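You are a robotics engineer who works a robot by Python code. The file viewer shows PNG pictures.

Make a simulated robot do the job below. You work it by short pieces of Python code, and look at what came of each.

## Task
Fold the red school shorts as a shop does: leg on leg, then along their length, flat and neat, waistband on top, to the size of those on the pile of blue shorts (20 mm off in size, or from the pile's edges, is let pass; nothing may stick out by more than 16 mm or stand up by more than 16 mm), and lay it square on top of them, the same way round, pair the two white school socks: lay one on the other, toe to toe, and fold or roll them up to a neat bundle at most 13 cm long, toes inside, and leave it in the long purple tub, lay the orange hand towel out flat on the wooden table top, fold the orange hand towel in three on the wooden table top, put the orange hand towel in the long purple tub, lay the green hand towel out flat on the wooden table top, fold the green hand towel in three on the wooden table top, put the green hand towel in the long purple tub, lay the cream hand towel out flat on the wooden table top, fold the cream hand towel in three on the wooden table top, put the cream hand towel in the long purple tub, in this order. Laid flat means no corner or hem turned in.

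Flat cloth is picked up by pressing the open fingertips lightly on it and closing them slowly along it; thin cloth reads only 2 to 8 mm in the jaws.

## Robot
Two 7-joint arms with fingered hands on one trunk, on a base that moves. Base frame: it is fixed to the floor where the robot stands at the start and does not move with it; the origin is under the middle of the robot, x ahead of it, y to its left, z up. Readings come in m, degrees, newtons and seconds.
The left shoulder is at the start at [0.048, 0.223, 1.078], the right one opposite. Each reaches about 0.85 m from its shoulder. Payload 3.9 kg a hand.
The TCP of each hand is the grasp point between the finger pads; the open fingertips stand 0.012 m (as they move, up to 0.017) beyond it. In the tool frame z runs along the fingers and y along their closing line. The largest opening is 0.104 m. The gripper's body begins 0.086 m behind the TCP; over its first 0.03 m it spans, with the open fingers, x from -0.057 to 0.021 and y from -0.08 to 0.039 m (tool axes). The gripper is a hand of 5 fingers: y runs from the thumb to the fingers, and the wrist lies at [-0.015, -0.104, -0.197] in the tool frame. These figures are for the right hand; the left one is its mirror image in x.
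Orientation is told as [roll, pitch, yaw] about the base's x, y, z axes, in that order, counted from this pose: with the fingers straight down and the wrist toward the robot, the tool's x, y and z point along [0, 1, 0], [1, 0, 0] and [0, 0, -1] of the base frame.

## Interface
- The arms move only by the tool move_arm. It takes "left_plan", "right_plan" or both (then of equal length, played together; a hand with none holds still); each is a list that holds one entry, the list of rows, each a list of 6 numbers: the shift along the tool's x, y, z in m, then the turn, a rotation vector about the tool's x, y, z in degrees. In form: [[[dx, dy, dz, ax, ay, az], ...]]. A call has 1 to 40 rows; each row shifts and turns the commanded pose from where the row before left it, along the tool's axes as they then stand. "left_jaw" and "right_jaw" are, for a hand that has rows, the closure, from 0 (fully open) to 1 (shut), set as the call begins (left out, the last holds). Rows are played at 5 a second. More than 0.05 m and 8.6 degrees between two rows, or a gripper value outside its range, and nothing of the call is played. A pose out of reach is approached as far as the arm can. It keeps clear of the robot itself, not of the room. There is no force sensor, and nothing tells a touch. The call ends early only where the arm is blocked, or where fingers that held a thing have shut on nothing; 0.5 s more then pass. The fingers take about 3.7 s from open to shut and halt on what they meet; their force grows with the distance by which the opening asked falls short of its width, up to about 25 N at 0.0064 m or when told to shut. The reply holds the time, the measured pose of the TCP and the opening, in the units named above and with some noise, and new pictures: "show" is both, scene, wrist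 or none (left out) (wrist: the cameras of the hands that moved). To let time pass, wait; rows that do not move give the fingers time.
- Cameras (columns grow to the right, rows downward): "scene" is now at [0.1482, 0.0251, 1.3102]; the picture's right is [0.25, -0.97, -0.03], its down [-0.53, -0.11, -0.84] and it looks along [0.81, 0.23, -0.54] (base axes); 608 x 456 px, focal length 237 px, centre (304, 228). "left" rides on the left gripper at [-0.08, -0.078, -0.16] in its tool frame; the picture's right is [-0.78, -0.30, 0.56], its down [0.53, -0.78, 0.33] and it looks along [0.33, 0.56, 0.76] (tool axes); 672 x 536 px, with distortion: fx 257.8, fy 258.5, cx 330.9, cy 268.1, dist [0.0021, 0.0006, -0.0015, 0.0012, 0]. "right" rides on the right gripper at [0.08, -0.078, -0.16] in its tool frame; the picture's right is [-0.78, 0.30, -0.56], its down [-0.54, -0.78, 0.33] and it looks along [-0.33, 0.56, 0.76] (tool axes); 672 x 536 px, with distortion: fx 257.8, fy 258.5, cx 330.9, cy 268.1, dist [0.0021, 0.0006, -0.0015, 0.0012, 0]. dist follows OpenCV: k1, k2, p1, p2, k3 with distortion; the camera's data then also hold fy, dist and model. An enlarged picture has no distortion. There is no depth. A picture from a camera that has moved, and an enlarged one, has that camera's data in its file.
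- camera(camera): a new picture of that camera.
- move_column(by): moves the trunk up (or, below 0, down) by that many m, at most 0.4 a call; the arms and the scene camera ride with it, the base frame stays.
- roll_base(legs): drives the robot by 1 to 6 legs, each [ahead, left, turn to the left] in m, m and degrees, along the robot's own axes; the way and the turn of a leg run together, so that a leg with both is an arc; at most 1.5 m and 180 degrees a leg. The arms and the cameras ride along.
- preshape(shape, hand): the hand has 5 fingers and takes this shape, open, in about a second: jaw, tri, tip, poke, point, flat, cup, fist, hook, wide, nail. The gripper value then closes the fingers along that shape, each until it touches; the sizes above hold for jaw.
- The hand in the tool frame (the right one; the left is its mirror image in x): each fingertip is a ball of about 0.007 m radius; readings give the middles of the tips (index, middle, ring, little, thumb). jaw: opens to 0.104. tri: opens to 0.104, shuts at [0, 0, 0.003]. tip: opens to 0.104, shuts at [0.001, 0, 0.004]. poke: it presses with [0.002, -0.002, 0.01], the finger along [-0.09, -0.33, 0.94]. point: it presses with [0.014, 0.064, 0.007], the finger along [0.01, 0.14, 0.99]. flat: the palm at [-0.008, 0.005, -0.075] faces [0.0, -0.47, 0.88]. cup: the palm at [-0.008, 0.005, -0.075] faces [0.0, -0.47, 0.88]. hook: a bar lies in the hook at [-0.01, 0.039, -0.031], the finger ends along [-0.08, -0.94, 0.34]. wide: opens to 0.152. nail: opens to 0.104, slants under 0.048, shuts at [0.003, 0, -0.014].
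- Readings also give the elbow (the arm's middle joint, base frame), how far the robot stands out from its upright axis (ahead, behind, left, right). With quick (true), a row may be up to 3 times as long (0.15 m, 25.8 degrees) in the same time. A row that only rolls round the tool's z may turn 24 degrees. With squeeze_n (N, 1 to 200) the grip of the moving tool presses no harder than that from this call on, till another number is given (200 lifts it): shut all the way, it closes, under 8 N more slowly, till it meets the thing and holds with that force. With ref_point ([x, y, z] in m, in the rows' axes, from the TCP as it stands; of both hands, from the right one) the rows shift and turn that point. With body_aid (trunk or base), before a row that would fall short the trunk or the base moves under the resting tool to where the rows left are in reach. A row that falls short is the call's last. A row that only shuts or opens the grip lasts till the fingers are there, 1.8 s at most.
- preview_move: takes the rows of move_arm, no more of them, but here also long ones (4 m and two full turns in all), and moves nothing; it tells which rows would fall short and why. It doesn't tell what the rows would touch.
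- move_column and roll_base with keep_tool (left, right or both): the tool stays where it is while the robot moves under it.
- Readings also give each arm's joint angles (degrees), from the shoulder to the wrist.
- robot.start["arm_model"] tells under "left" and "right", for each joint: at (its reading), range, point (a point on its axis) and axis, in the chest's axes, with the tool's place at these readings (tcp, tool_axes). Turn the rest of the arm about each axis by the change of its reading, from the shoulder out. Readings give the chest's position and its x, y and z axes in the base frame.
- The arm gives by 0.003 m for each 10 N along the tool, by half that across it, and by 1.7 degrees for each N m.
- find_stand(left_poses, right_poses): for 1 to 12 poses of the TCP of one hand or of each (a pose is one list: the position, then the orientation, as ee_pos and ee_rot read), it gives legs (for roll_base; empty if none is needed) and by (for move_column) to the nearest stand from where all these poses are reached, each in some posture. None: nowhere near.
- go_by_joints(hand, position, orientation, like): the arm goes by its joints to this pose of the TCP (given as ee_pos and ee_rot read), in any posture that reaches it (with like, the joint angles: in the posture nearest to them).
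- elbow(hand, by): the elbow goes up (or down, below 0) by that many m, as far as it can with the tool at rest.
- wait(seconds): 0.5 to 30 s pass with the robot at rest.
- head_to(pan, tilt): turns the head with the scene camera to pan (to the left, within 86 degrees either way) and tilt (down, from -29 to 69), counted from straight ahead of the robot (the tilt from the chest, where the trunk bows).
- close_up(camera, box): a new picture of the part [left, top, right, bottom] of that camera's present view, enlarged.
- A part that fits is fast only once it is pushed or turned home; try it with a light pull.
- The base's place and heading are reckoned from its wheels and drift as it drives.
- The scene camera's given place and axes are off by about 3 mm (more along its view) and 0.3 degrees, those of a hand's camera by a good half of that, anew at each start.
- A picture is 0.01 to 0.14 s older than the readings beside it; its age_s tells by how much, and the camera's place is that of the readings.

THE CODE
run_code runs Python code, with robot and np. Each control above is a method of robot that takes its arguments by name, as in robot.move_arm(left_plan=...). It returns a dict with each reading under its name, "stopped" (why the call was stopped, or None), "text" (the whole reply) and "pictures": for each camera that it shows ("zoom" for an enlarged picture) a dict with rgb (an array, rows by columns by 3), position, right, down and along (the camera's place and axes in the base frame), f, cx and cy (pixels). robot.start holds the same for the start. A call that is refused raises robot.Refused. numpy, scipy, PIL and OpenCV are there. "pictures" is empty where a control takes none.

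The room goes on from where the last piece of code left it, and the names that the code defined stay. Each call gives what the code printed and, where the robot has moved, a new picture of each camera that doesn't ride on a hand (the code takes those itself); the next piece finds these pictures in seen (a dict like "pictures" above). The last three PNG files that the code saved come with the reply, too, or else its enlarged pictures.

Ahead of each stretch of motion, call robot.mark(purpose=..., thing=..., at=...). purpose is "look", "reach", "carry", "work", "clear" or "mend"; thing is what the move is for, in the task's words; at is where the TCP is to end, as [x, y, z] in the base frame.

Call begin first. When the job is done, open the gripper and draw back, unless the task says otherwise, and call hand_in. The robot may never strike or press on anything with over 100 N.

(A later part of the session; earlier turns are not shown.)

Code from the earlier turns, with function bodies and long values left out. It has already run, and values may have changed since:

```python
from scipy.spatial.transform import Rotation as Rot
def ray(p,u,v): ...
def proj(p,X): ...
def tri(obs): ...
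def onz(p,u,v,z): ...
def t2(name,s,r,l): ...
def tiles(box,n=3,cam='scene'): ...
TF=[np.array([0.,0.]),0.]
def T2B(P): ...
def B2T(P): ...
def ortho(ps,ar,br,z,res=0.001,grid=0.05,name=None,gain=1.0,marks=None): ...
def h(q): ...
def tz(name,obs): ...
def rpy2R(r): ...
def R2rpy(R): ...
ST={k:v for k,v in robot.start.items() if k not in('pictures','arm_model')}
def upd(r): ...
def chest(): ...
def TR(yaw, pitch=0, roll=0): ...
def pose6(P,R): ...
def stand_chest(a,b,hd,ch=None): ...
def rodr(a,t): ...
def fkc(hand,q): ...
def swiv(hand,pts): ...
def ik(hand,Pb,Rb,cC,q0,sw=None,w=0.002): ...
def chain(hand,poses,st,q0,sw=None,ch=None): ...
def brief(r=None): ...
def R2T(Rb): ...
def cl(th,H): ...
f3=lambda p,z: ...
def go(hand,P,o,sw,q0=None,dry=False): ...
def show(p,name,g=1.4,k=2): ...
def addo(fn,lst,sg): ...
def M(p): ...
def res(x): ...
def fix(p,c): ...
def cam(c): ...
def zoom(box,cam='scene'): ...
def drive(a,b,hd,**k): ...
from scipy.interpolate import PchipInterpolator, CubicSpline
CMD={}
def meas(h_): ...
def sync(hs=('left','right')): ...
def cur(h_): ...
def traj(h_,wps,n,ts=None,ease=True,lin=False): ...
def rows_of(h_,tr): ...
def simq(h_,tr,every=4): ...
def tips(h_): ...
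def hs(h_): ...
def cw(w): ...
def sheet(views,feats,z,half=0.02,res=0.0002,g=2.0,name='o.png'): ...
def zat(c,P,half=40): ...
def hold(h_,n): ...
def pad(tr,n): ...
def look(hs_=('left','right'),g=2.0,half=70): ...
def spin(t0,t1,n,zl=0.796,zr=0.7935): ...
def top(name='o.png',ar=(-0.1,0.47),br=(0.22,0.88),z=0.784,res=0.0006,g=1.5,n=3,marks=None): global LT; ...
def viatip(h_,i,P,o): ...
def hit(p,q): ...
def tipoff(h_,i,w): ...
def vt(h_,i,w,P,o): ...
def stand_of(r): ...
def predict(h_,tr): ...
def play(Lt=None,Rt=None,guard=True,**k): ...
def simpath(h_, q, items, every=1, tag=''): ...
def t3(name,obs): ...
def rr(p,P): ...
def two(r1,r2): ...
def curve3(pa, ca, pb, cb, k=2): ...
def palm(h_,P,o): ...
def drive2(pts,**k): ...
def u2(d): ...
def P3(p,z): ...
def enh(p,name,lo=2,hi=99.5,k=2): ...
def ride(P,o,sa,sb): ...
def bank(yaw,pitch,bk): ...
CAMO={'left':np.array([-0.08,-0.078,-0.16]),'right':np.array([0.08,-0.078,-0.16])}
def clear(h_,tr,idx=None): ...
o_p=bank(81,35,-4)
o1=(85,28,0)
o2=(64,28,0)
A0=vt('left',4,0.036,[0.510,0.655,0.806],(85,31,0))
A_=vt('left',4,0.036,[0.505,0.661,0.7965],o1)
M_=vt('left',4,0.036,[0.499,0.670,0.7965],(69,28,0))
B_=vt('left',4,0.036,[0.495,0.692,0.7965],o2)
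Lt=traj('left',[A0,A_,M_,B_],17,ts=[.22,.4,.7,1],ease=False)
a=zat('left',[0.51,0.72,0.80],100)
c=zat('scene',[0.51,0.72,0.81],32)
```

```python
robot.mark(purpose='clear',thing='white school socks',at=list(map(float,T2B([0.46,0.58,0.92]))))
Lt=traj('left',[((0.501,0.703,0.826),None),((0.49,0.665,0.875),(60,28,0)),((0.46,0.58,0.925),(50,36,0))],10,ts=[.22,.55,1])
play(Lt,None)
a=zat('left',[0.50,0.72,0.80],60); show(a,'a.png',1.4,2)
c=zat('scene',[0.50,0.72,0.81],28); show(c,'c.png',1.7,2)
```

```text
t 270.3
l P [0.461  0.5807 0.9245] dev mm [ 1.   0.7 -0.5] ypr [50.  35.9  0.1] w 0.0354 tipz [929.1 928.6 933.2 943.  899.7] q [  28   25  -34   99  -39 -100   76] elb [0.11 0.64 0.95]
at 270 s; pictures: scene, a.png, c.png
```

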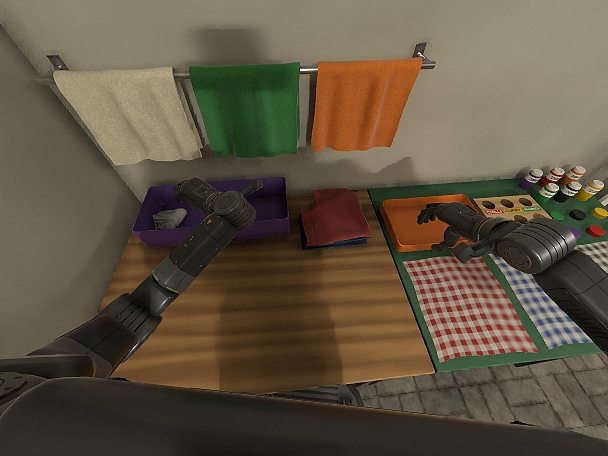

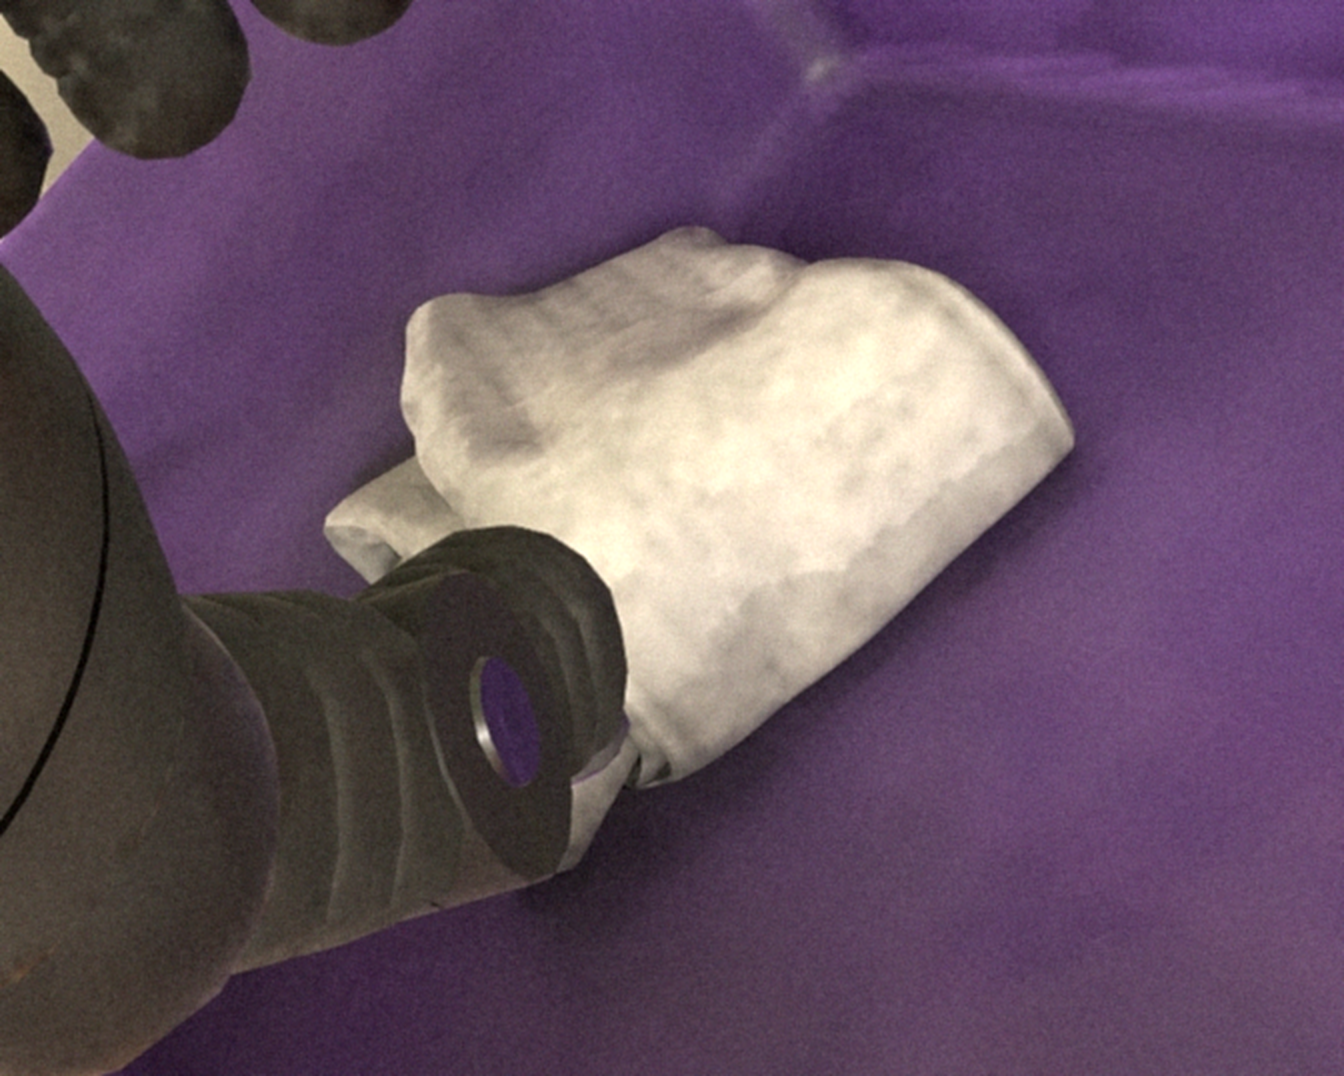

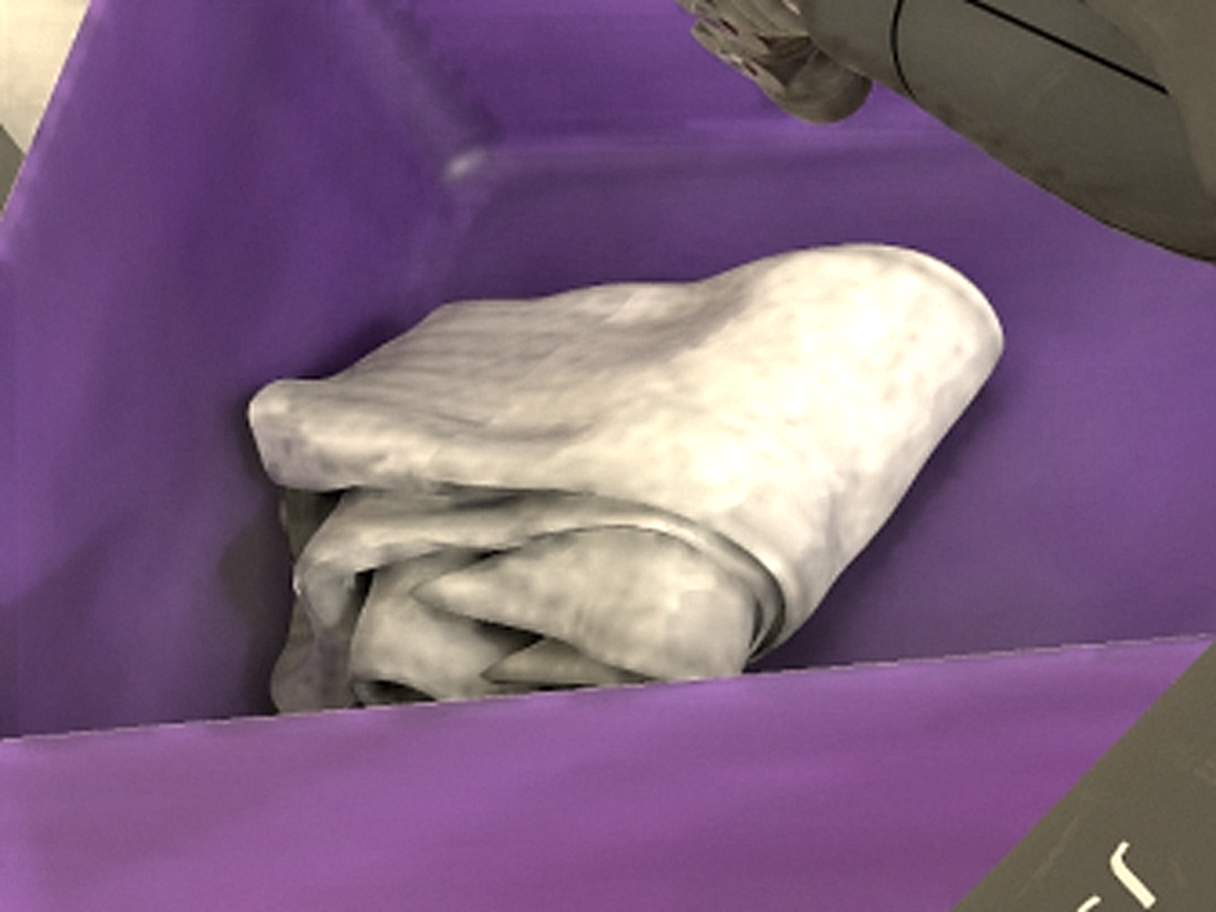

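```python
p1=tz('fold far',[(a,(1073,438)),(c,(1002,338))])
p2=tz('Ucuff left',[(a,(422,308)),(c,(252,402))])
p3=tz('Ucuff right',[(a,(695,230)),(c,(445,305))])
p4=tz('Lcuff left',[(a,(327,522)),(c,(298,585))])
p5=B2T(onz(c,*h((272,690)),0.79)); p6=B2T(onz(c,*h((415,592)),0.812));p7=B2T(onz(c,*h((480,680)),0.80)); print(p5,p6,p7)
print([round(float(np.linalg.norm((p1-p)[:2])),3) for p in(p2,p3,p4,p5)])
ortho([c],(0.42,0.60),(0.62,0.80),0.812,res=0.0003,grid=0.02,name='c.png',gain=1.6)
```

```text
fold far [0.5322 0.6738 0.7963] [0.0001, 0.0001]
Ucuff left [0.509  0.7736 0.8184] [0.0009, 0.0009]
Ucuff right [0.5448 0.7636 0.7986] [0.0003, 0.0003]
Lcuff left [0.4753 0.7589 0.8154] [0.0019, 0.0019]
[0.4738 0.7738 0.79  ] [0.4732 0.7418 0.812 ] [0.4651 0.7356 0.8   ]
[0.102, 0.091, 0.102, 0.116]
at 270 s; pictures: c.png
```

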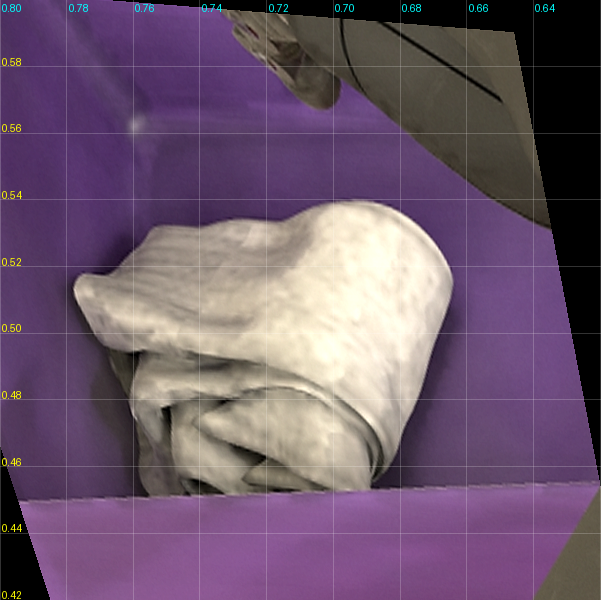

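```python
so=zat('scene',[0.533,0.125,1.05],62); show(so,'a.png',1.2,2)
sr=zat('right',[0.533,0.11,1.02],150); show(sr,'b.png',1.2,2)
sl=cam('left'); show(sl,'c.png',1.2,2)
```

```text
at 270 s; pictures: a.png, b.png, c.png
```

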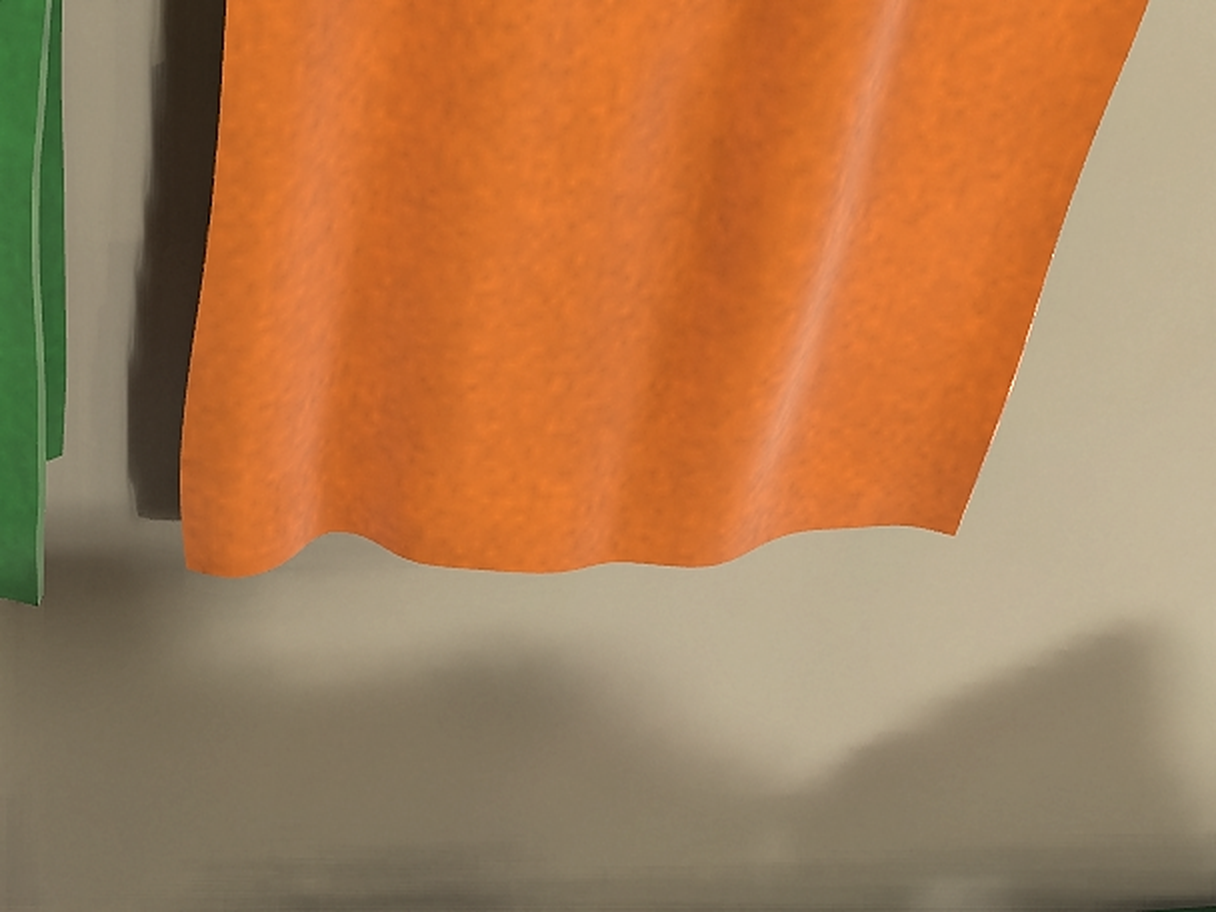

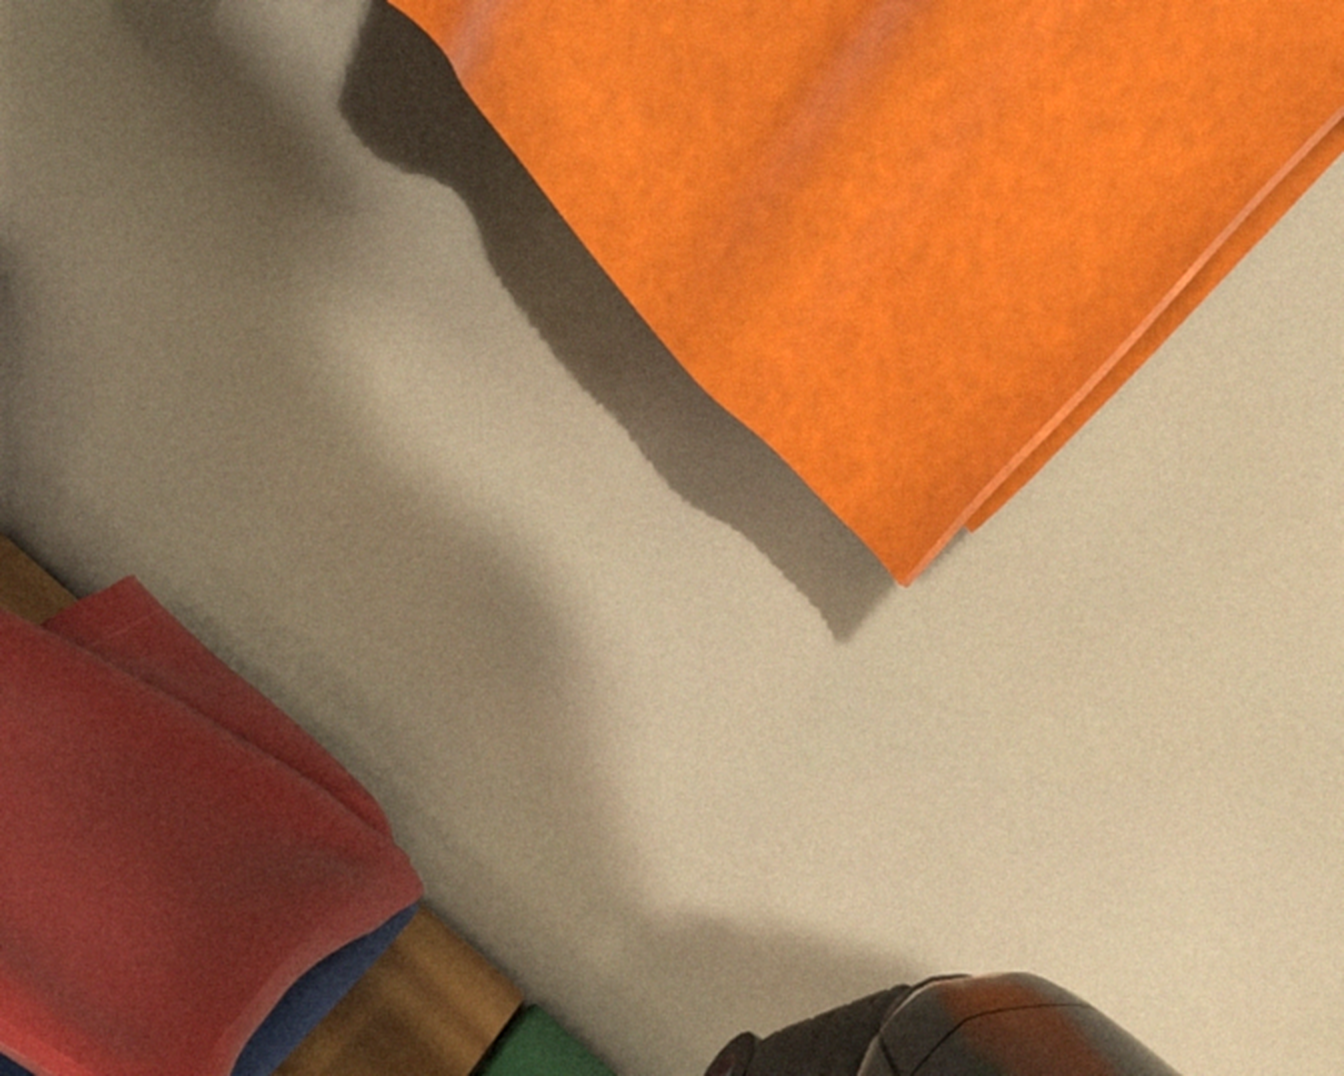

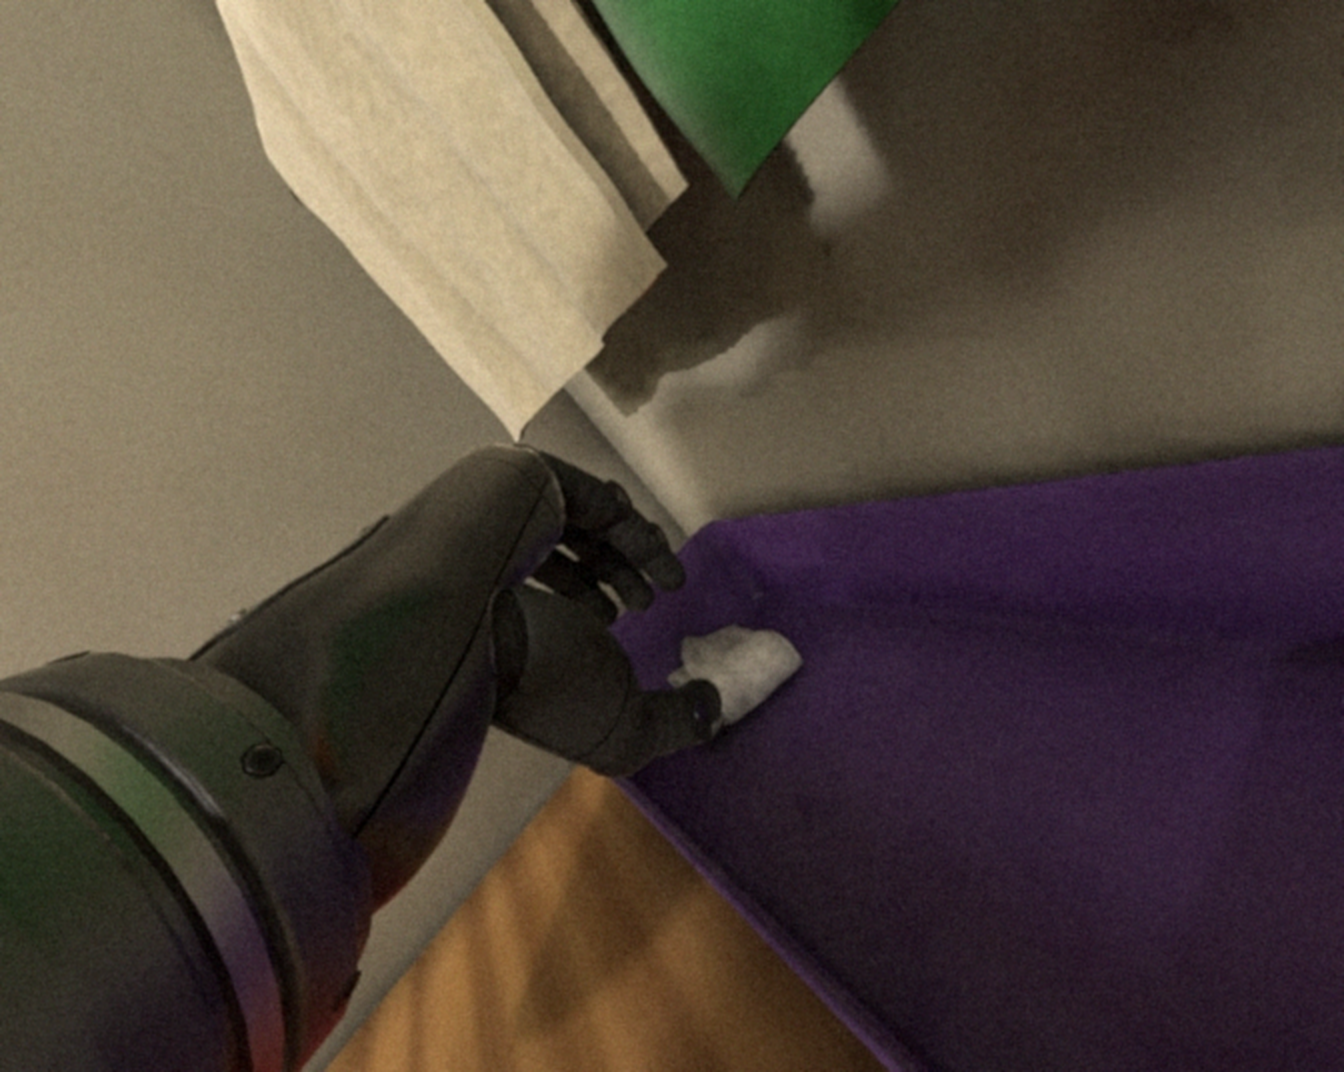

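```python
FR=tz('or FR',[(so,(957,535)),(sr,(905,586))])
for uv in((186,567),(235,577),(270,571),(300,550),(335,531),(420,563),(720,565),(790,533),(850,528),(900,525),(930,528)):
    print(uv,np.round(B2T(onz(so,*h(uv),FR[2])),4))
sg=zat('scene',[0.533,0.52,1.04],110); show(sg,'a.png',1.2,2)
```

```text
or FR [0.5327 0.0164 1.0193] [0.001, 0.001]
(186, 567) [0.5358 0.2423 1.0193]
(235, 577) [0.5299 0.2287 1.0193]
(270, 571) [0.532  0.2183 1.0193]
(300, 550) [0.5414 0.2084 1.0193]
(335, 531) [0.55   0.1969 1.0193]
(420, 563) [0.5324 0.1745 1.0193]
(720, 565) [0.5246 0.0881 1.0193]
(790, 533) [0.5385 0.0638 1.0193]
(850, 528) [0.5396 0.0456 1.0193]
(900, 525) [0.5399 0.0305 1.0193]
(930, 528) [0.5377 0.0221 1.0193]
at 270 s; pictures: a.png
```

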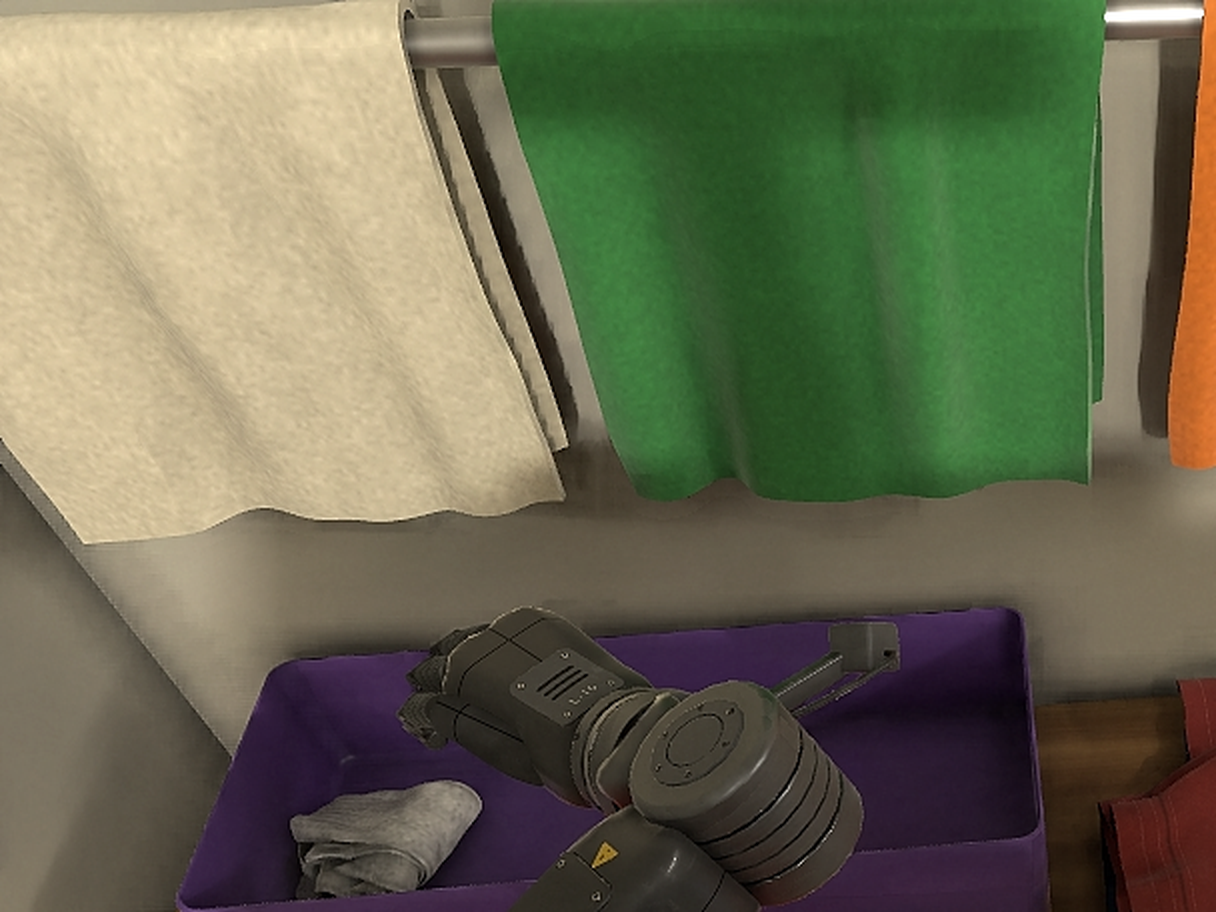

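```python
HG={}
HG['grFL']=tz('gr FL',[(sg,(640,497)),(sl,(738,200))]); HG['crFR']=tz('cr FR',[(sg,(565,498)),(sl,(667,265))]); HG['crFL']=tz('cr FL',[(sg,(82,543)),(sl,(517,440))]); tz('cr BR',[(sg,(568,447)),(sl,(687,185))])
RZ=Rot.from_euler('z',TF[1],degrees=True).as_matrix(); RB=RZ.T@TR(0,53,0)
def F2R(ps,ep,s): return RZ@Rot.from_euler('ZYX',[ps,-ep,s],degrees=True).as_matrix()@RB
def R2F(R,h_):
    ps,me,s=Rot.from_matrix(RZ.T@R@RB.T).as_euler('ZYX',degrees=True)
    if h_=='left' and s>100: s-=360
    if h_=='right' and s<-100: s+=360
    return np.array([ps,-me,s])
def trajF(h_,wps,n,ts=None,ease=True,lin=False,start=None):
    p0,R0m=start or CMD[h_]; Ps=[B2T(p0)]; Os=[R2F(R0m,h_)]
    for P,o in wps:
        Ps.append(np.array(P,float)); Os.append(Os[-1] if o is None else (R2F(o,h_) if np.ndim(o)==2 else np.array(o,float)))
    Ps=np.array(Ps);Os=np.array(Os)
    if ts is None:
        d=np.maximum(np.linalg.norm(np.diff(Ps,axis=0),axis=1),np.linalg.norm(np.diff(Os,axis=0),axis=1)*0.003)+1e-6; ts=np.r_[0,np.cumsum(d)]/d.sum()
    else: ts=np.r_[0,ts]
    s=np.arange(1,n+1)/n
    if ease: s=0.45*s+0.55*(0.5-0.5*np.cos(np.pi*s))
    if lin: Pi=np.array([np.interp(s,ts,Ps[:,k]) for k in range(3)]).T; Oi=np.array([np.interp(s,ts,Os[:,k]) for k in range(3)]).T
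    else: Pi=PchipInterpolator(ts,Ps)(s); Oi=PchipInterpolator(ts,Os)(s)
    return [(T2B(p),F2R(*o)) for p,o in zip(Pi,Oi)]
def simF(h_,tr,q=None,st=None,every=4):
    q=np.array(ST[h_+'_joint angles'] if q is None else q,float); cC=stand_chest(*st) if st else chest()
    for i,(p,R) in enumerate(tr):
        q,e,er,pts,s_=ik(h_,p,R,cC,q,None)
        if i%every==every-1 or i==len(tr)-1: print(h_[0],i,np.round(B2T(p),3),np.round(R2F(R,h_)),'q',np.round(q).astype(int),'e %.3f %.1f'%(e,er),'elb',np.round(pts[3],2),'wr',np.round(pts[5],2),'cam',np.round(B2T(p+R@CAMO[h_]),2),'sw %.0f'%s_)
    return q
print(R2F(CMD['left'][1],'left'),R2F(CMD['right'][1],'right'))
Lt=trajF('left',[((0.44,0.46,0.965),(18,-8,-45)),((0.44,0.30,1.0),(-5,6,-130)),((0.485,0.222,1.012),(-6,13,-180))],28,ts=[.3,.68,1])
Rt=trajF('right',[((0.33,-0.02,0.97),(10,-22,45)),((0.42,0.01,1.0),(7,0,130)),((0.492,0.038,1.012),(6,13,180))],28,ts=[.3,.68,1])
qa=simF('left',Lt); qb=simF('right',Rt)
```

```text
gr FL [0.5255 0.5095 1.0212] [0.0004, 0.0004]
cr FR [0.5258 0.5453 1.023 ] [0.0001, 0.0001]
cr FL [0.5166 0.7763 1.0173] [0.0004, 0.0004]
cr BR [0.5471 0.5433 1.0368] [0.0005, 0.0005]
[ 50. -17.   0.] [ 10.2 -37.9   0. ]
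l 3 [0.451 0.544 0.938] [ 39. -14. -12.] q [ 22  27 -35 108 -40 -94  84] e 0.000 0.0 elb [0.08 0.65 0.95] wr [0.28 0.43 1.02] cam [0.37 0.39 1.03] sw 39
l 7 [0.441 0.488 0.957] [ 24. -10. -33.] q [ 16  27 -35 115 -43 -82 102] e 0.000 0.0 elb [0.05 0.66 0.93] wr [0.23 0.43 1.02] cam [0.32 0.38 1.06] sw 37
l 11 [0.44  0.413 0.977] [  9.  -4. -67.] q [ 11  22 -34 114 -50 -63 135] e 0.000 0.0 elb [0.02 0.64 0.92] wr [0.22 0.42 0.99] cam [0.27 0.39 1.08] sw 30
l 15 [0.44  0.331 0.994] [  -3.    3. -112.] q [  2  -4 -18 104 -67 -27 172] e 0.000 0.0 elb [-0.04  0.5   0.89] wr [0.22 0.37 0.95] cam [0.27 0.4  1.05] sw -4
l 19 [0.445 0.274 1.004] [  -5.    8. -146.] q [  2 -23  -6  96 -51  -5 172] e 0.008 5.8 elb [-0.06  0.4   0.92] wr [0.23 0.33 0.95] cam [0.28 0.38 1.  ] sw -28
l 23 [0.467 0.239 1.01 ] [  -6.   11. -168.] q [ 12 -22 -14  78  52  22  94] e 0.000 0.0 elb [-0.01  0.4   0.92] wr [0.26 0.25 0.93] cam [0.31 0.34 0.96] sw -22
l 27 [0.485 0.222 1.012] [  -6.   13. -180.] q [ 19 -21 -18  69  55  28 108] e 0.000 0.0 elb [0.03 0.4  0.93] wr [0.28 0.23 0.93] cam [0.33 0.32 0.94] sw -15
r 3 [ 0.294 -0.027  0.95 ] [ 10. -33.  12.] q [  7  57 -11 122  45 -48  29] e 0.000 0.0 elb [-0.15 -0.18  1.04] wr [ 0.13 -0.08  1.1 ] cam [0.16 0.02 1.09] sw 63
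r 7 [ 0.317 -0.023  0.964] [ 10. -26.  33.] q [  3  48  -4 119  45 -44  40] e 0.000 0.0 elb [-0.15 -0.15  1.  ] wr [ 0.14 -0.09  1.08] cam [0.18 0.   1.1 ] sw 53
r 11 [ 0.353 -0.014  0.98 ] [  9. -16.  67.] q [  3  32   2 113  47 -39  55] e 0.000 0.0 elb [-0.14 -0.08  0.94] wr [ 0.15 -0.09  1.04] cam [ 0.21 -0.04  1.11] sw 36
r 15 [0.399 0.002 0.995] [  8.  -5. 112.] q [  7  12   7 103  54 -32  72] e 0.000 0.0 elb [-0.1   0.02  0.9 ] wr [ 0.18 -0.05  0.98] cam [ 0.24 -0.08  1.07] sw 13
r 19 [0.44  0.017 1.004] [  7.   4. 146.] q [ 12   0   8  93  69 -26  79] e 0.000 0.0 elb [-0.06  0.08  0.9 ] wr [ 0.23 -0.02  0.95] cam [ 0.28 -0.09  1.01] sw -2
r 23 [0.472 0.03  1.01 ] [  6.  10. 168.] q [ 17  -7  10  84  85 -25  78] e 0.000 0.0 elb [-0.02  0.11  0.91] wr [0.26 0.01 0.94] cam [ 0.31 -0.07  0.96] sw -11
r 27 [0.492 0.038 1.012] [  6.  13. 180.] q [ 21 -11  13  78  94 -27  76] e 0.000 0.0 elb [-0.    0.13  0.92] wr [0.28 0.03 0.93] cam [ 0.34 -0.06  0.94] sw -18
at 270 s; pictures: none, as the robot has not moved
```

```python
def R2F(R,h_):
    ps,me,s=Rot.from_matrix(RZ.T@R@RB.T).as_euler('ZYX',degrees=True)
    if h_=='left' and s<-100: s+=360
    if h_=='right' and s>100: s-=360
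    return np.array([ps,-me,s])
Lt=trajF('left',[((0.43,0.46,0.975),(20,-20,45)),((0.42,0.31,1.0),(-8,-14,135)),((0.485,0.222,1.012),(-8,13,180))],28,ts=[.3,.66,1])
Rt=trajF('right',[((0.31,-0.025,0.965),(10,-32,-45)),((0.40,0.0,1.0),(9,-14,-135)),((0.492,0.038,1.012),(8,13,-180))],28,ts=[.3,.66,1])
qa=simF('left',Lt); qb=simF('right',Rt)
print('pull')
L2=trajF('left',[((0.529,0.222,1.039),None),((0.40,0.222,1.14),(-8,0,180)),((0.36,0.222,1.29),(-8,-20,180))],12,start=Lt[-1]); R2=trajF('right',[((0.537,0.038,1.039),None),((0.40,0.038,1.14),(8,0,-180)),((0.36,0.038,1.29),(8,-20,-180))],12,start=Rt[-1])
qa=simF('left',L2,qa); qb=simF('right',R2,qb)
sb=(-0.34,0.43,0)
def rideP(pr,sa,sb):
    P,_=ride(B2T(pr[0]),(0,0,0),sa,sb); return T2B(P),Rot.from_euler('z',sb[2]-sa[2],degrees=True).as_matrix()@pr[1]
sa=(-0.1154,0.3194,-10)
L3=trajF('left',[((0.41,0.525,1.21),(-8,-30,180)),((0.2,0.525,0.99),(-8,-42,180)),((0.012,0.525,0.803),(-8,-57,180)),((0.0,0.525,0.88),(-8,-57,180)),((0.277,0.525,0.80),(-10,-53,0))],30,start=rideP(L2[-1],sa,sb),ts=[.2,.4,.6,.65,1],ease=False)
R3=trajF('right',[((0.41,0.335,1.21),(8,-30,-180)),((0.2,0.335,0.99),(8,-42,-180)),((0.012,0.335,0.803),(8,-57,-180)),((0.0,0.335,0.88),(8,-57,-180)),((0.277,0.335,0.80),(10,-53,0))],30,start=rideP(R2[-1],sa,sb),ts=[.2,.4,.6,.65,1],ease=False)
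print('lay'); simF('left',L3,qa,sb,3); simF('right',R3,qb,sb,3)
```

```text
l 3 [0.448 0.544 0.944] [ 40. -19.  11.] q [  29   28  -38  107  -33 -100   62] e 0.000 0.0 elb [0.11 0.65 0.96] wr [0.29 0.42 1.05] cam [0.38 0.38 1.02] sw 42
l 7 [0.434 0.488 0.967] [ 26. -20.  33.] q [ 35  30 -47 113 -25 -99  38] e 0.000 0.0 elb [0.13 0.65 0.98] wr [0.26 0.4  1.08] cam [0.32 0.34 1.01] sw 48
l 11 [0.426 0.414 0.984] [  9. -19.  70.] q [ 45  29 -63 115 -17 -96   5] e 0.000 0.0 elb [0.17 0.64 1.01] wr [0.23 0.35 1.08] cam [0.25 0.32 0.98] sw 57
l 15 [0.42  0.334 0.997] [ -6. -16. 121.] q [ 58  27 -85 113 -15 -88 -33] e 0.000 0.0 elb [0.21 0.62 1.05] wr [0.2  0.32 1.05] cam [0.23 0.37 0.96] sw 72
l 19 [0.429 0.277 1.005] [ -8.  -9. 153.] q [ 65  19 -98 103 -20 -89 -53] e 0.000 0.0 elb [0.23 0.57 1.07] wr [0.21 0.28 1.01] cam [0.26 0.36 0.97] sw 81
l 23 [0.459 0.241 1.01 ] [ -8.   3. 171.] q [  67   11 -107   87  -28  -87  -60] e 0.000 0.0 elb [0.24 0.53 1.08] wr [0.24 0.25 0.96] cam [0.3  0.34 0.95] sw 90
l 27 [0.485 0.222 1.012] [ -8.  13. 180.] q [  67    5 -111   71  -35  -84  -59] e 0.000 0.0 elb [0.23 0.5  1.08] wr [0.28 0.24 0.93] cam [0.34 0.32 0.94] sw 96
r 3 [ 0.286 -0.028  0.948] [ 10. -37. -11.] q [ 13  62 -19 124  44 -51  13] e 0.000 0.0 elb [-0.13 -0.19  1.06] wr [ 0.14 -0.06  1.11] cam [0.14 0.03 1.07] sw 68
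r 7 [ 0.301 -0.026  0.959] [ 10. -34. -33.] q [ 19  62 -26 125  39 -49  -2] e 0.000 0.0 elb [-0.12 -0.2   1.07] wr [ 0.14 -0.05  1.11] cam [0.13 0.03 1.04] sw 69
r 11 [ 0.331 -0.021  0.976] [ 10. -28. -70.] q [ 26  61 -37 125  28 -45 -28] e 0.000 0.0 elb [-0.1  -0.2   1.07] wr [ 0.15 -0.02  1.1 ] cam [0.14 0.01 1.  ] sw 71
r 15 [ 0.382 -0.006  0.995] [   9.  -18. -121.] q [ 33  57 -51 119   3 -37 -60] e 0.000 0.0 elb [-0.07 -0.19  1.06] wr [ 0.17 -0.    1.06] cam [ 0.19 -0.05  0.97] sw 73
r 19 [0.428 0.01  1.005] [   9.   -7. -153.] q [ 32  49 -52 106 -25 -27 -73] e 0.000 0.0 elb [-0.05 -0.16  1.03] wr [0.2  0.01 1.01] cam [ 0.26 -0.07  0.96] sw 68
r 23 [0.467 0.026 1.011] [   8.    5. -171.] q [ 26  33 -40  91 -62 -15 -70] e 0.000 0.0 elb [-0.03 -0.09  0.97] wr [0.25 0.02 0.96] cam [ 0.31 -0.07  0.95] sw 51
r 27 [0.492 0.038 1.012] [   8.   13. -180.] q [  33   29  -48   78 -100  -24  -38] e 0.000 0.0 elb [ 0.   -0.08  0.98] wr [0.29 0.02 0.93] cam [ 0.34 -0.06  0.94] sw 54
pull
l 3 [0.5   0.222 1.07 ] [ -8.  11. 180.] q [  74    8 -108   79  -29  -83  -65] e 0.000 0.0 elb [0.25 0.51 1.11] wr [0.29 0.24 0.99] cam [0.35 0.32 1.  ] sw 96
l 7 [0.382 0.222 1.18 ] [ -8.  -5. 180.] q [  83   11  -92  115   -3 -106  -88] e 0.000 0.0 elb [0.26 0.52 1.17] wr [0.16 0.24 1.17] cam [0.22 0.33 1.16] sw 87
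l 11 [0.36  0.222 1.29 ] [ -8. -20. 180.] q [  94    7  -70  114   25 -115 -100] e 0.000 0.0 elb [0.26 0.5  1.24] wr [0.14 0.24 1.33] cam [0.2  0.33 1.32] sw 81
r 3 [0.507 0.038 1.069] [   8.   11. -180.] q [ 40  33 -50  85 -71 -21 -62] e 0.000 0.0 elb [ 0.02 -0.1   1.  ] wr [0.3  0.02 0.99] cam [ 0.35 -0.06  1.  ] sw 58
r 7 [0.383 0.038 1.178] [   8.   -5. -180.] q [  61   62  -66  128    0  -46 -103] e 0.000 0.0 elb [-0.04 -0.21  1.14] wr [0.16 0.02 1.16] cam [ 0.22 -0.07  1.16] sw 80
r 11 [0.36  0.038 1.29 ] [   8.  -20. -180.] q [  89   62  -62  129   52  -65 -126] e 0.000 0.0 elb [-0.02 -0.21  1.22] wr [0.14 0.02 1.33] cam [ 0.2  -0.07  1.32] sw 75
lay
l 2 [0.34  0.491 1.263] [ -5. -25. 180.] q [  80   14  -53   84   22  -79 -133] e 0.000 0.0 elb [-0.01  0.71  1.17] wr [0.12 0.49 1.32] cam [0.17 0.59 1.31] sw 56
l 5 [0.41  0.525 1.21 ] [ -8. -30. 180.] q [  79   13  -52   67   30  -66 -146] e 0.000 0.0 elb [-0.01  0.71  1.16] wr [0.2  0.54 1.29] cam [0.25 0.63 1.27] sw 54
l 8 [0.33  0.525 1.111] [ -8. -36. 180.] q [  66   22  -54   90   26  -75 -135] e 0.000 0.0 elb [-0.04  0.76  1.1 ] wr [0.13 0.54 1.21] cam [0.18 0.63 1.18] sw 56
l 11 [0.2   0.525 0.99 ] [ -8. -42. 180.] q [  49   30  -60  114   17  -83 -123] e 0.000 0.0 elb [-0.11  0.8   1.03] wr [0.01 0.54 1.11] cam [0.06 0.63 1.08] sw 58
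l 14 [0.09  0.525 0.871] [ -8. -51. 180.] q [  34   33  -68  122    8  -84 -115] e 0.000 0.0 elb [-0.17  0.82  0.98] wr [-0.08  0.53  1.02] cam [-0.03  0.62  0.99] sw 56
l 17 [0.012 0.525 0.803] [ -8. -57. 180.] q [  24   35  -74  123    1  -83 -110] e 0.000 0.0 elb [-0.21  0.82  0.96] wr [-0.14  0.53  0.97] cam [-0.1   0.62  0.93] sw 52
l 20 [0.005 0.525 0.88 ] [ -8. -57. 176.] q [  28   33  -69  135    7  -97 -109] e 0.000 0.0 elb [-0.19  0.82  0.96] wr [-0.14  0.53  1.05] cam [-0.11  0.62  1.  ] sw 49
l 23 [0.047 0.525 0.874] [ -8. -56. 145.] q [ 24  25 -57 126   6 -95 -90] e 0.000 0.0 elb [-0.2   0.78  0.94] wr [-0.1   0.51  1.05] cam [-0.1   0.59  0.98] sw 40
l 26 [0.136 0.525 0.851] [ -9. -55.  85.] q [ 23   8 -35 105   3 -87 -57] e 0.000 0.0 elb [-0.19  0.69  0.92] wr [0.02 0.51 1.04] cam [-0.03  0.51  0.95] sw 21
l 29 [0.277 0.525 0.8  ] [-10. -53.  -0.] q [ 37  -9  -4  62  -4 -62  -3] e 0.000 0.0 elb [-0.12  0.6   0.97] wr [0.18 0.56 1.  ] cam [0.19 0.46 0.96] sw -5
r 2 [0.35  0.304 1.263] [  11.  -25. -180.] q [  91   31  -70   87   43  -62 -132] e 0.000 0.0 elb [-0.04  0.05  1.22] wr [0.14 0.28 1.32] cam [0.2  0.19 1.31] sw 75
r 5 [0.41  0.335 1.21 ] [   8.  -30. -180.] q [  90   19  -73   67   43  -58 -135] e 0.000 0.0 elb [-0.01  0.12  1.22] wr [0.2  0.32 1.29] cam [0.25 0.23 1.27] sw 76
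r 8 [0.33  0.335 1.111] [   8.  -36. -180.] q [  81   28  -76   90   36  -66 -121] e 0.000 0.0 elb [-0.03  0.07  1.17] wr [0.13 0.32 1.21] cam [0.18 0.23 1.18] sw 78
r 11 [0.2   0.335 0.99 ] [   8.  -42. -180.] q [  68   36  -82  114   25  -76 -106] e 0.000 0.0 elb [-0.07  0.03  1.11] wr [0.01 0.32 1.11] cam [0.06 0.23 1.08] sw 78
r 14 [0.09  0.335 0.871] [   8.  -51. -180.] q [ 54  37 -91 122  14 -80 -97] e 0.000 0.0 elb [-0.11  0.03  1.05] wr [-0.08  0.33  1.02] cam [-0.03  0.24  0.99] sw 76
r 17 [0.012 0.335 0.803] [   8.  -57. -180.] q [ 45  36 -97 123   7 -82 -92] e 0.000 0.0 elb [-0.14  0.03  1.02] wr [-0.14  0.33  0.97] cam [-0.1   0.24  0.93] sw 72
r 20 [0.005 0.335 0.88 ] [   8.  -57. -176.] q [ 49  36 -91 135  15 -94 -90] e 0.000 0.0 elb [-0.12  0.03  1.03] wr [-0.14  0.33  1.05] cam [-0.11  0.24  1.  ] sw 69
r 23 [0.047 0.335 0.874] [   8.  -56. -145.] q [ 44  33 -79 126  16 -91 -70] e 0.000 0.0 elb [-0.13  0.05  1.01] wr [-0.1   0.35  1.05] cam [-0.1   0.27  0.98] sw 62
r 26 [0.136 0.335 0.851] [  9. -55. -85.] q [ 38  22 -56 105  17 -83 -35] e 0.000 0.0 elb [-0.14  0.1   0.97] wr [0.02 0.35 1.04] cam [-0.03  0.35  0.95] sw 47
r 29 [0.277 0.335 0.8  ] [ 10. -53.   0.] q [ 41   4 -27  62  12 -61  14] e 0.000 0.0 elb [-0.11  0.2   0.98] wr [0.18 0.3  1.  ] cam [0.19 0.4  0.96] sw 22
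at 270 s; pictures: none, as the robot has not moved
```

```python
robot.mark(purpose='reach',thing='orange hand towel',at=list(map(float,T2B([0.537,0.038,1.039]))))
play(Lt,Rt,lj=cw(0.035),rj=cw(0.035))
print(tips('left'),tips('right'))
al=zat('left',[0.52,0.22,1.02],90); show(al,'a.png',1.3,2)
ar=zat('right',[0.52,0.04,1.02],90); show(ar,'b.png',1.3,2)
```

```text
t 278.2
l P [0.486  0.2231 1.0116] dev mm [ 1.   1.1 -0.4] ypr [  -8.   -39.9 -179.9] w 0.035 tipz [ 992.3  991.7  987.6  978.1 1023.7] q [  67    5 -111   71  -35  -84  -59] elb [0.23 0.5  1.08]
r P [0.4935 0.0387 1.0116] dev mm [ 1.5  0.7 -0.4] ypr [   8.1  -40.2 -179.9] w 0.035 tipz [ 991.7  991.9  988.8  978.1 1022.6] q [  30   26  -41   78 -108  -19  -35] elb [-0.   -0.06  0.96]
[[0.5075 0.2269 0.9993]
 [0.5049 0.2094 0.9987]
 [0.5008 0.193  0.9946]
 [0.4935 0.1793 0.9851]
 [0.4688 0.2255 1.0307]] [[0.5149 0.035  0.9987]
 [0.5122 0.0522 0.9989]
 [0.5089 0.0693 0.9958]
 [0.5011 0.0831 0.9851]
 [0.4766 0.0359 1.0296]]
at 278 s; pictures: scene, a.png, b.png
```

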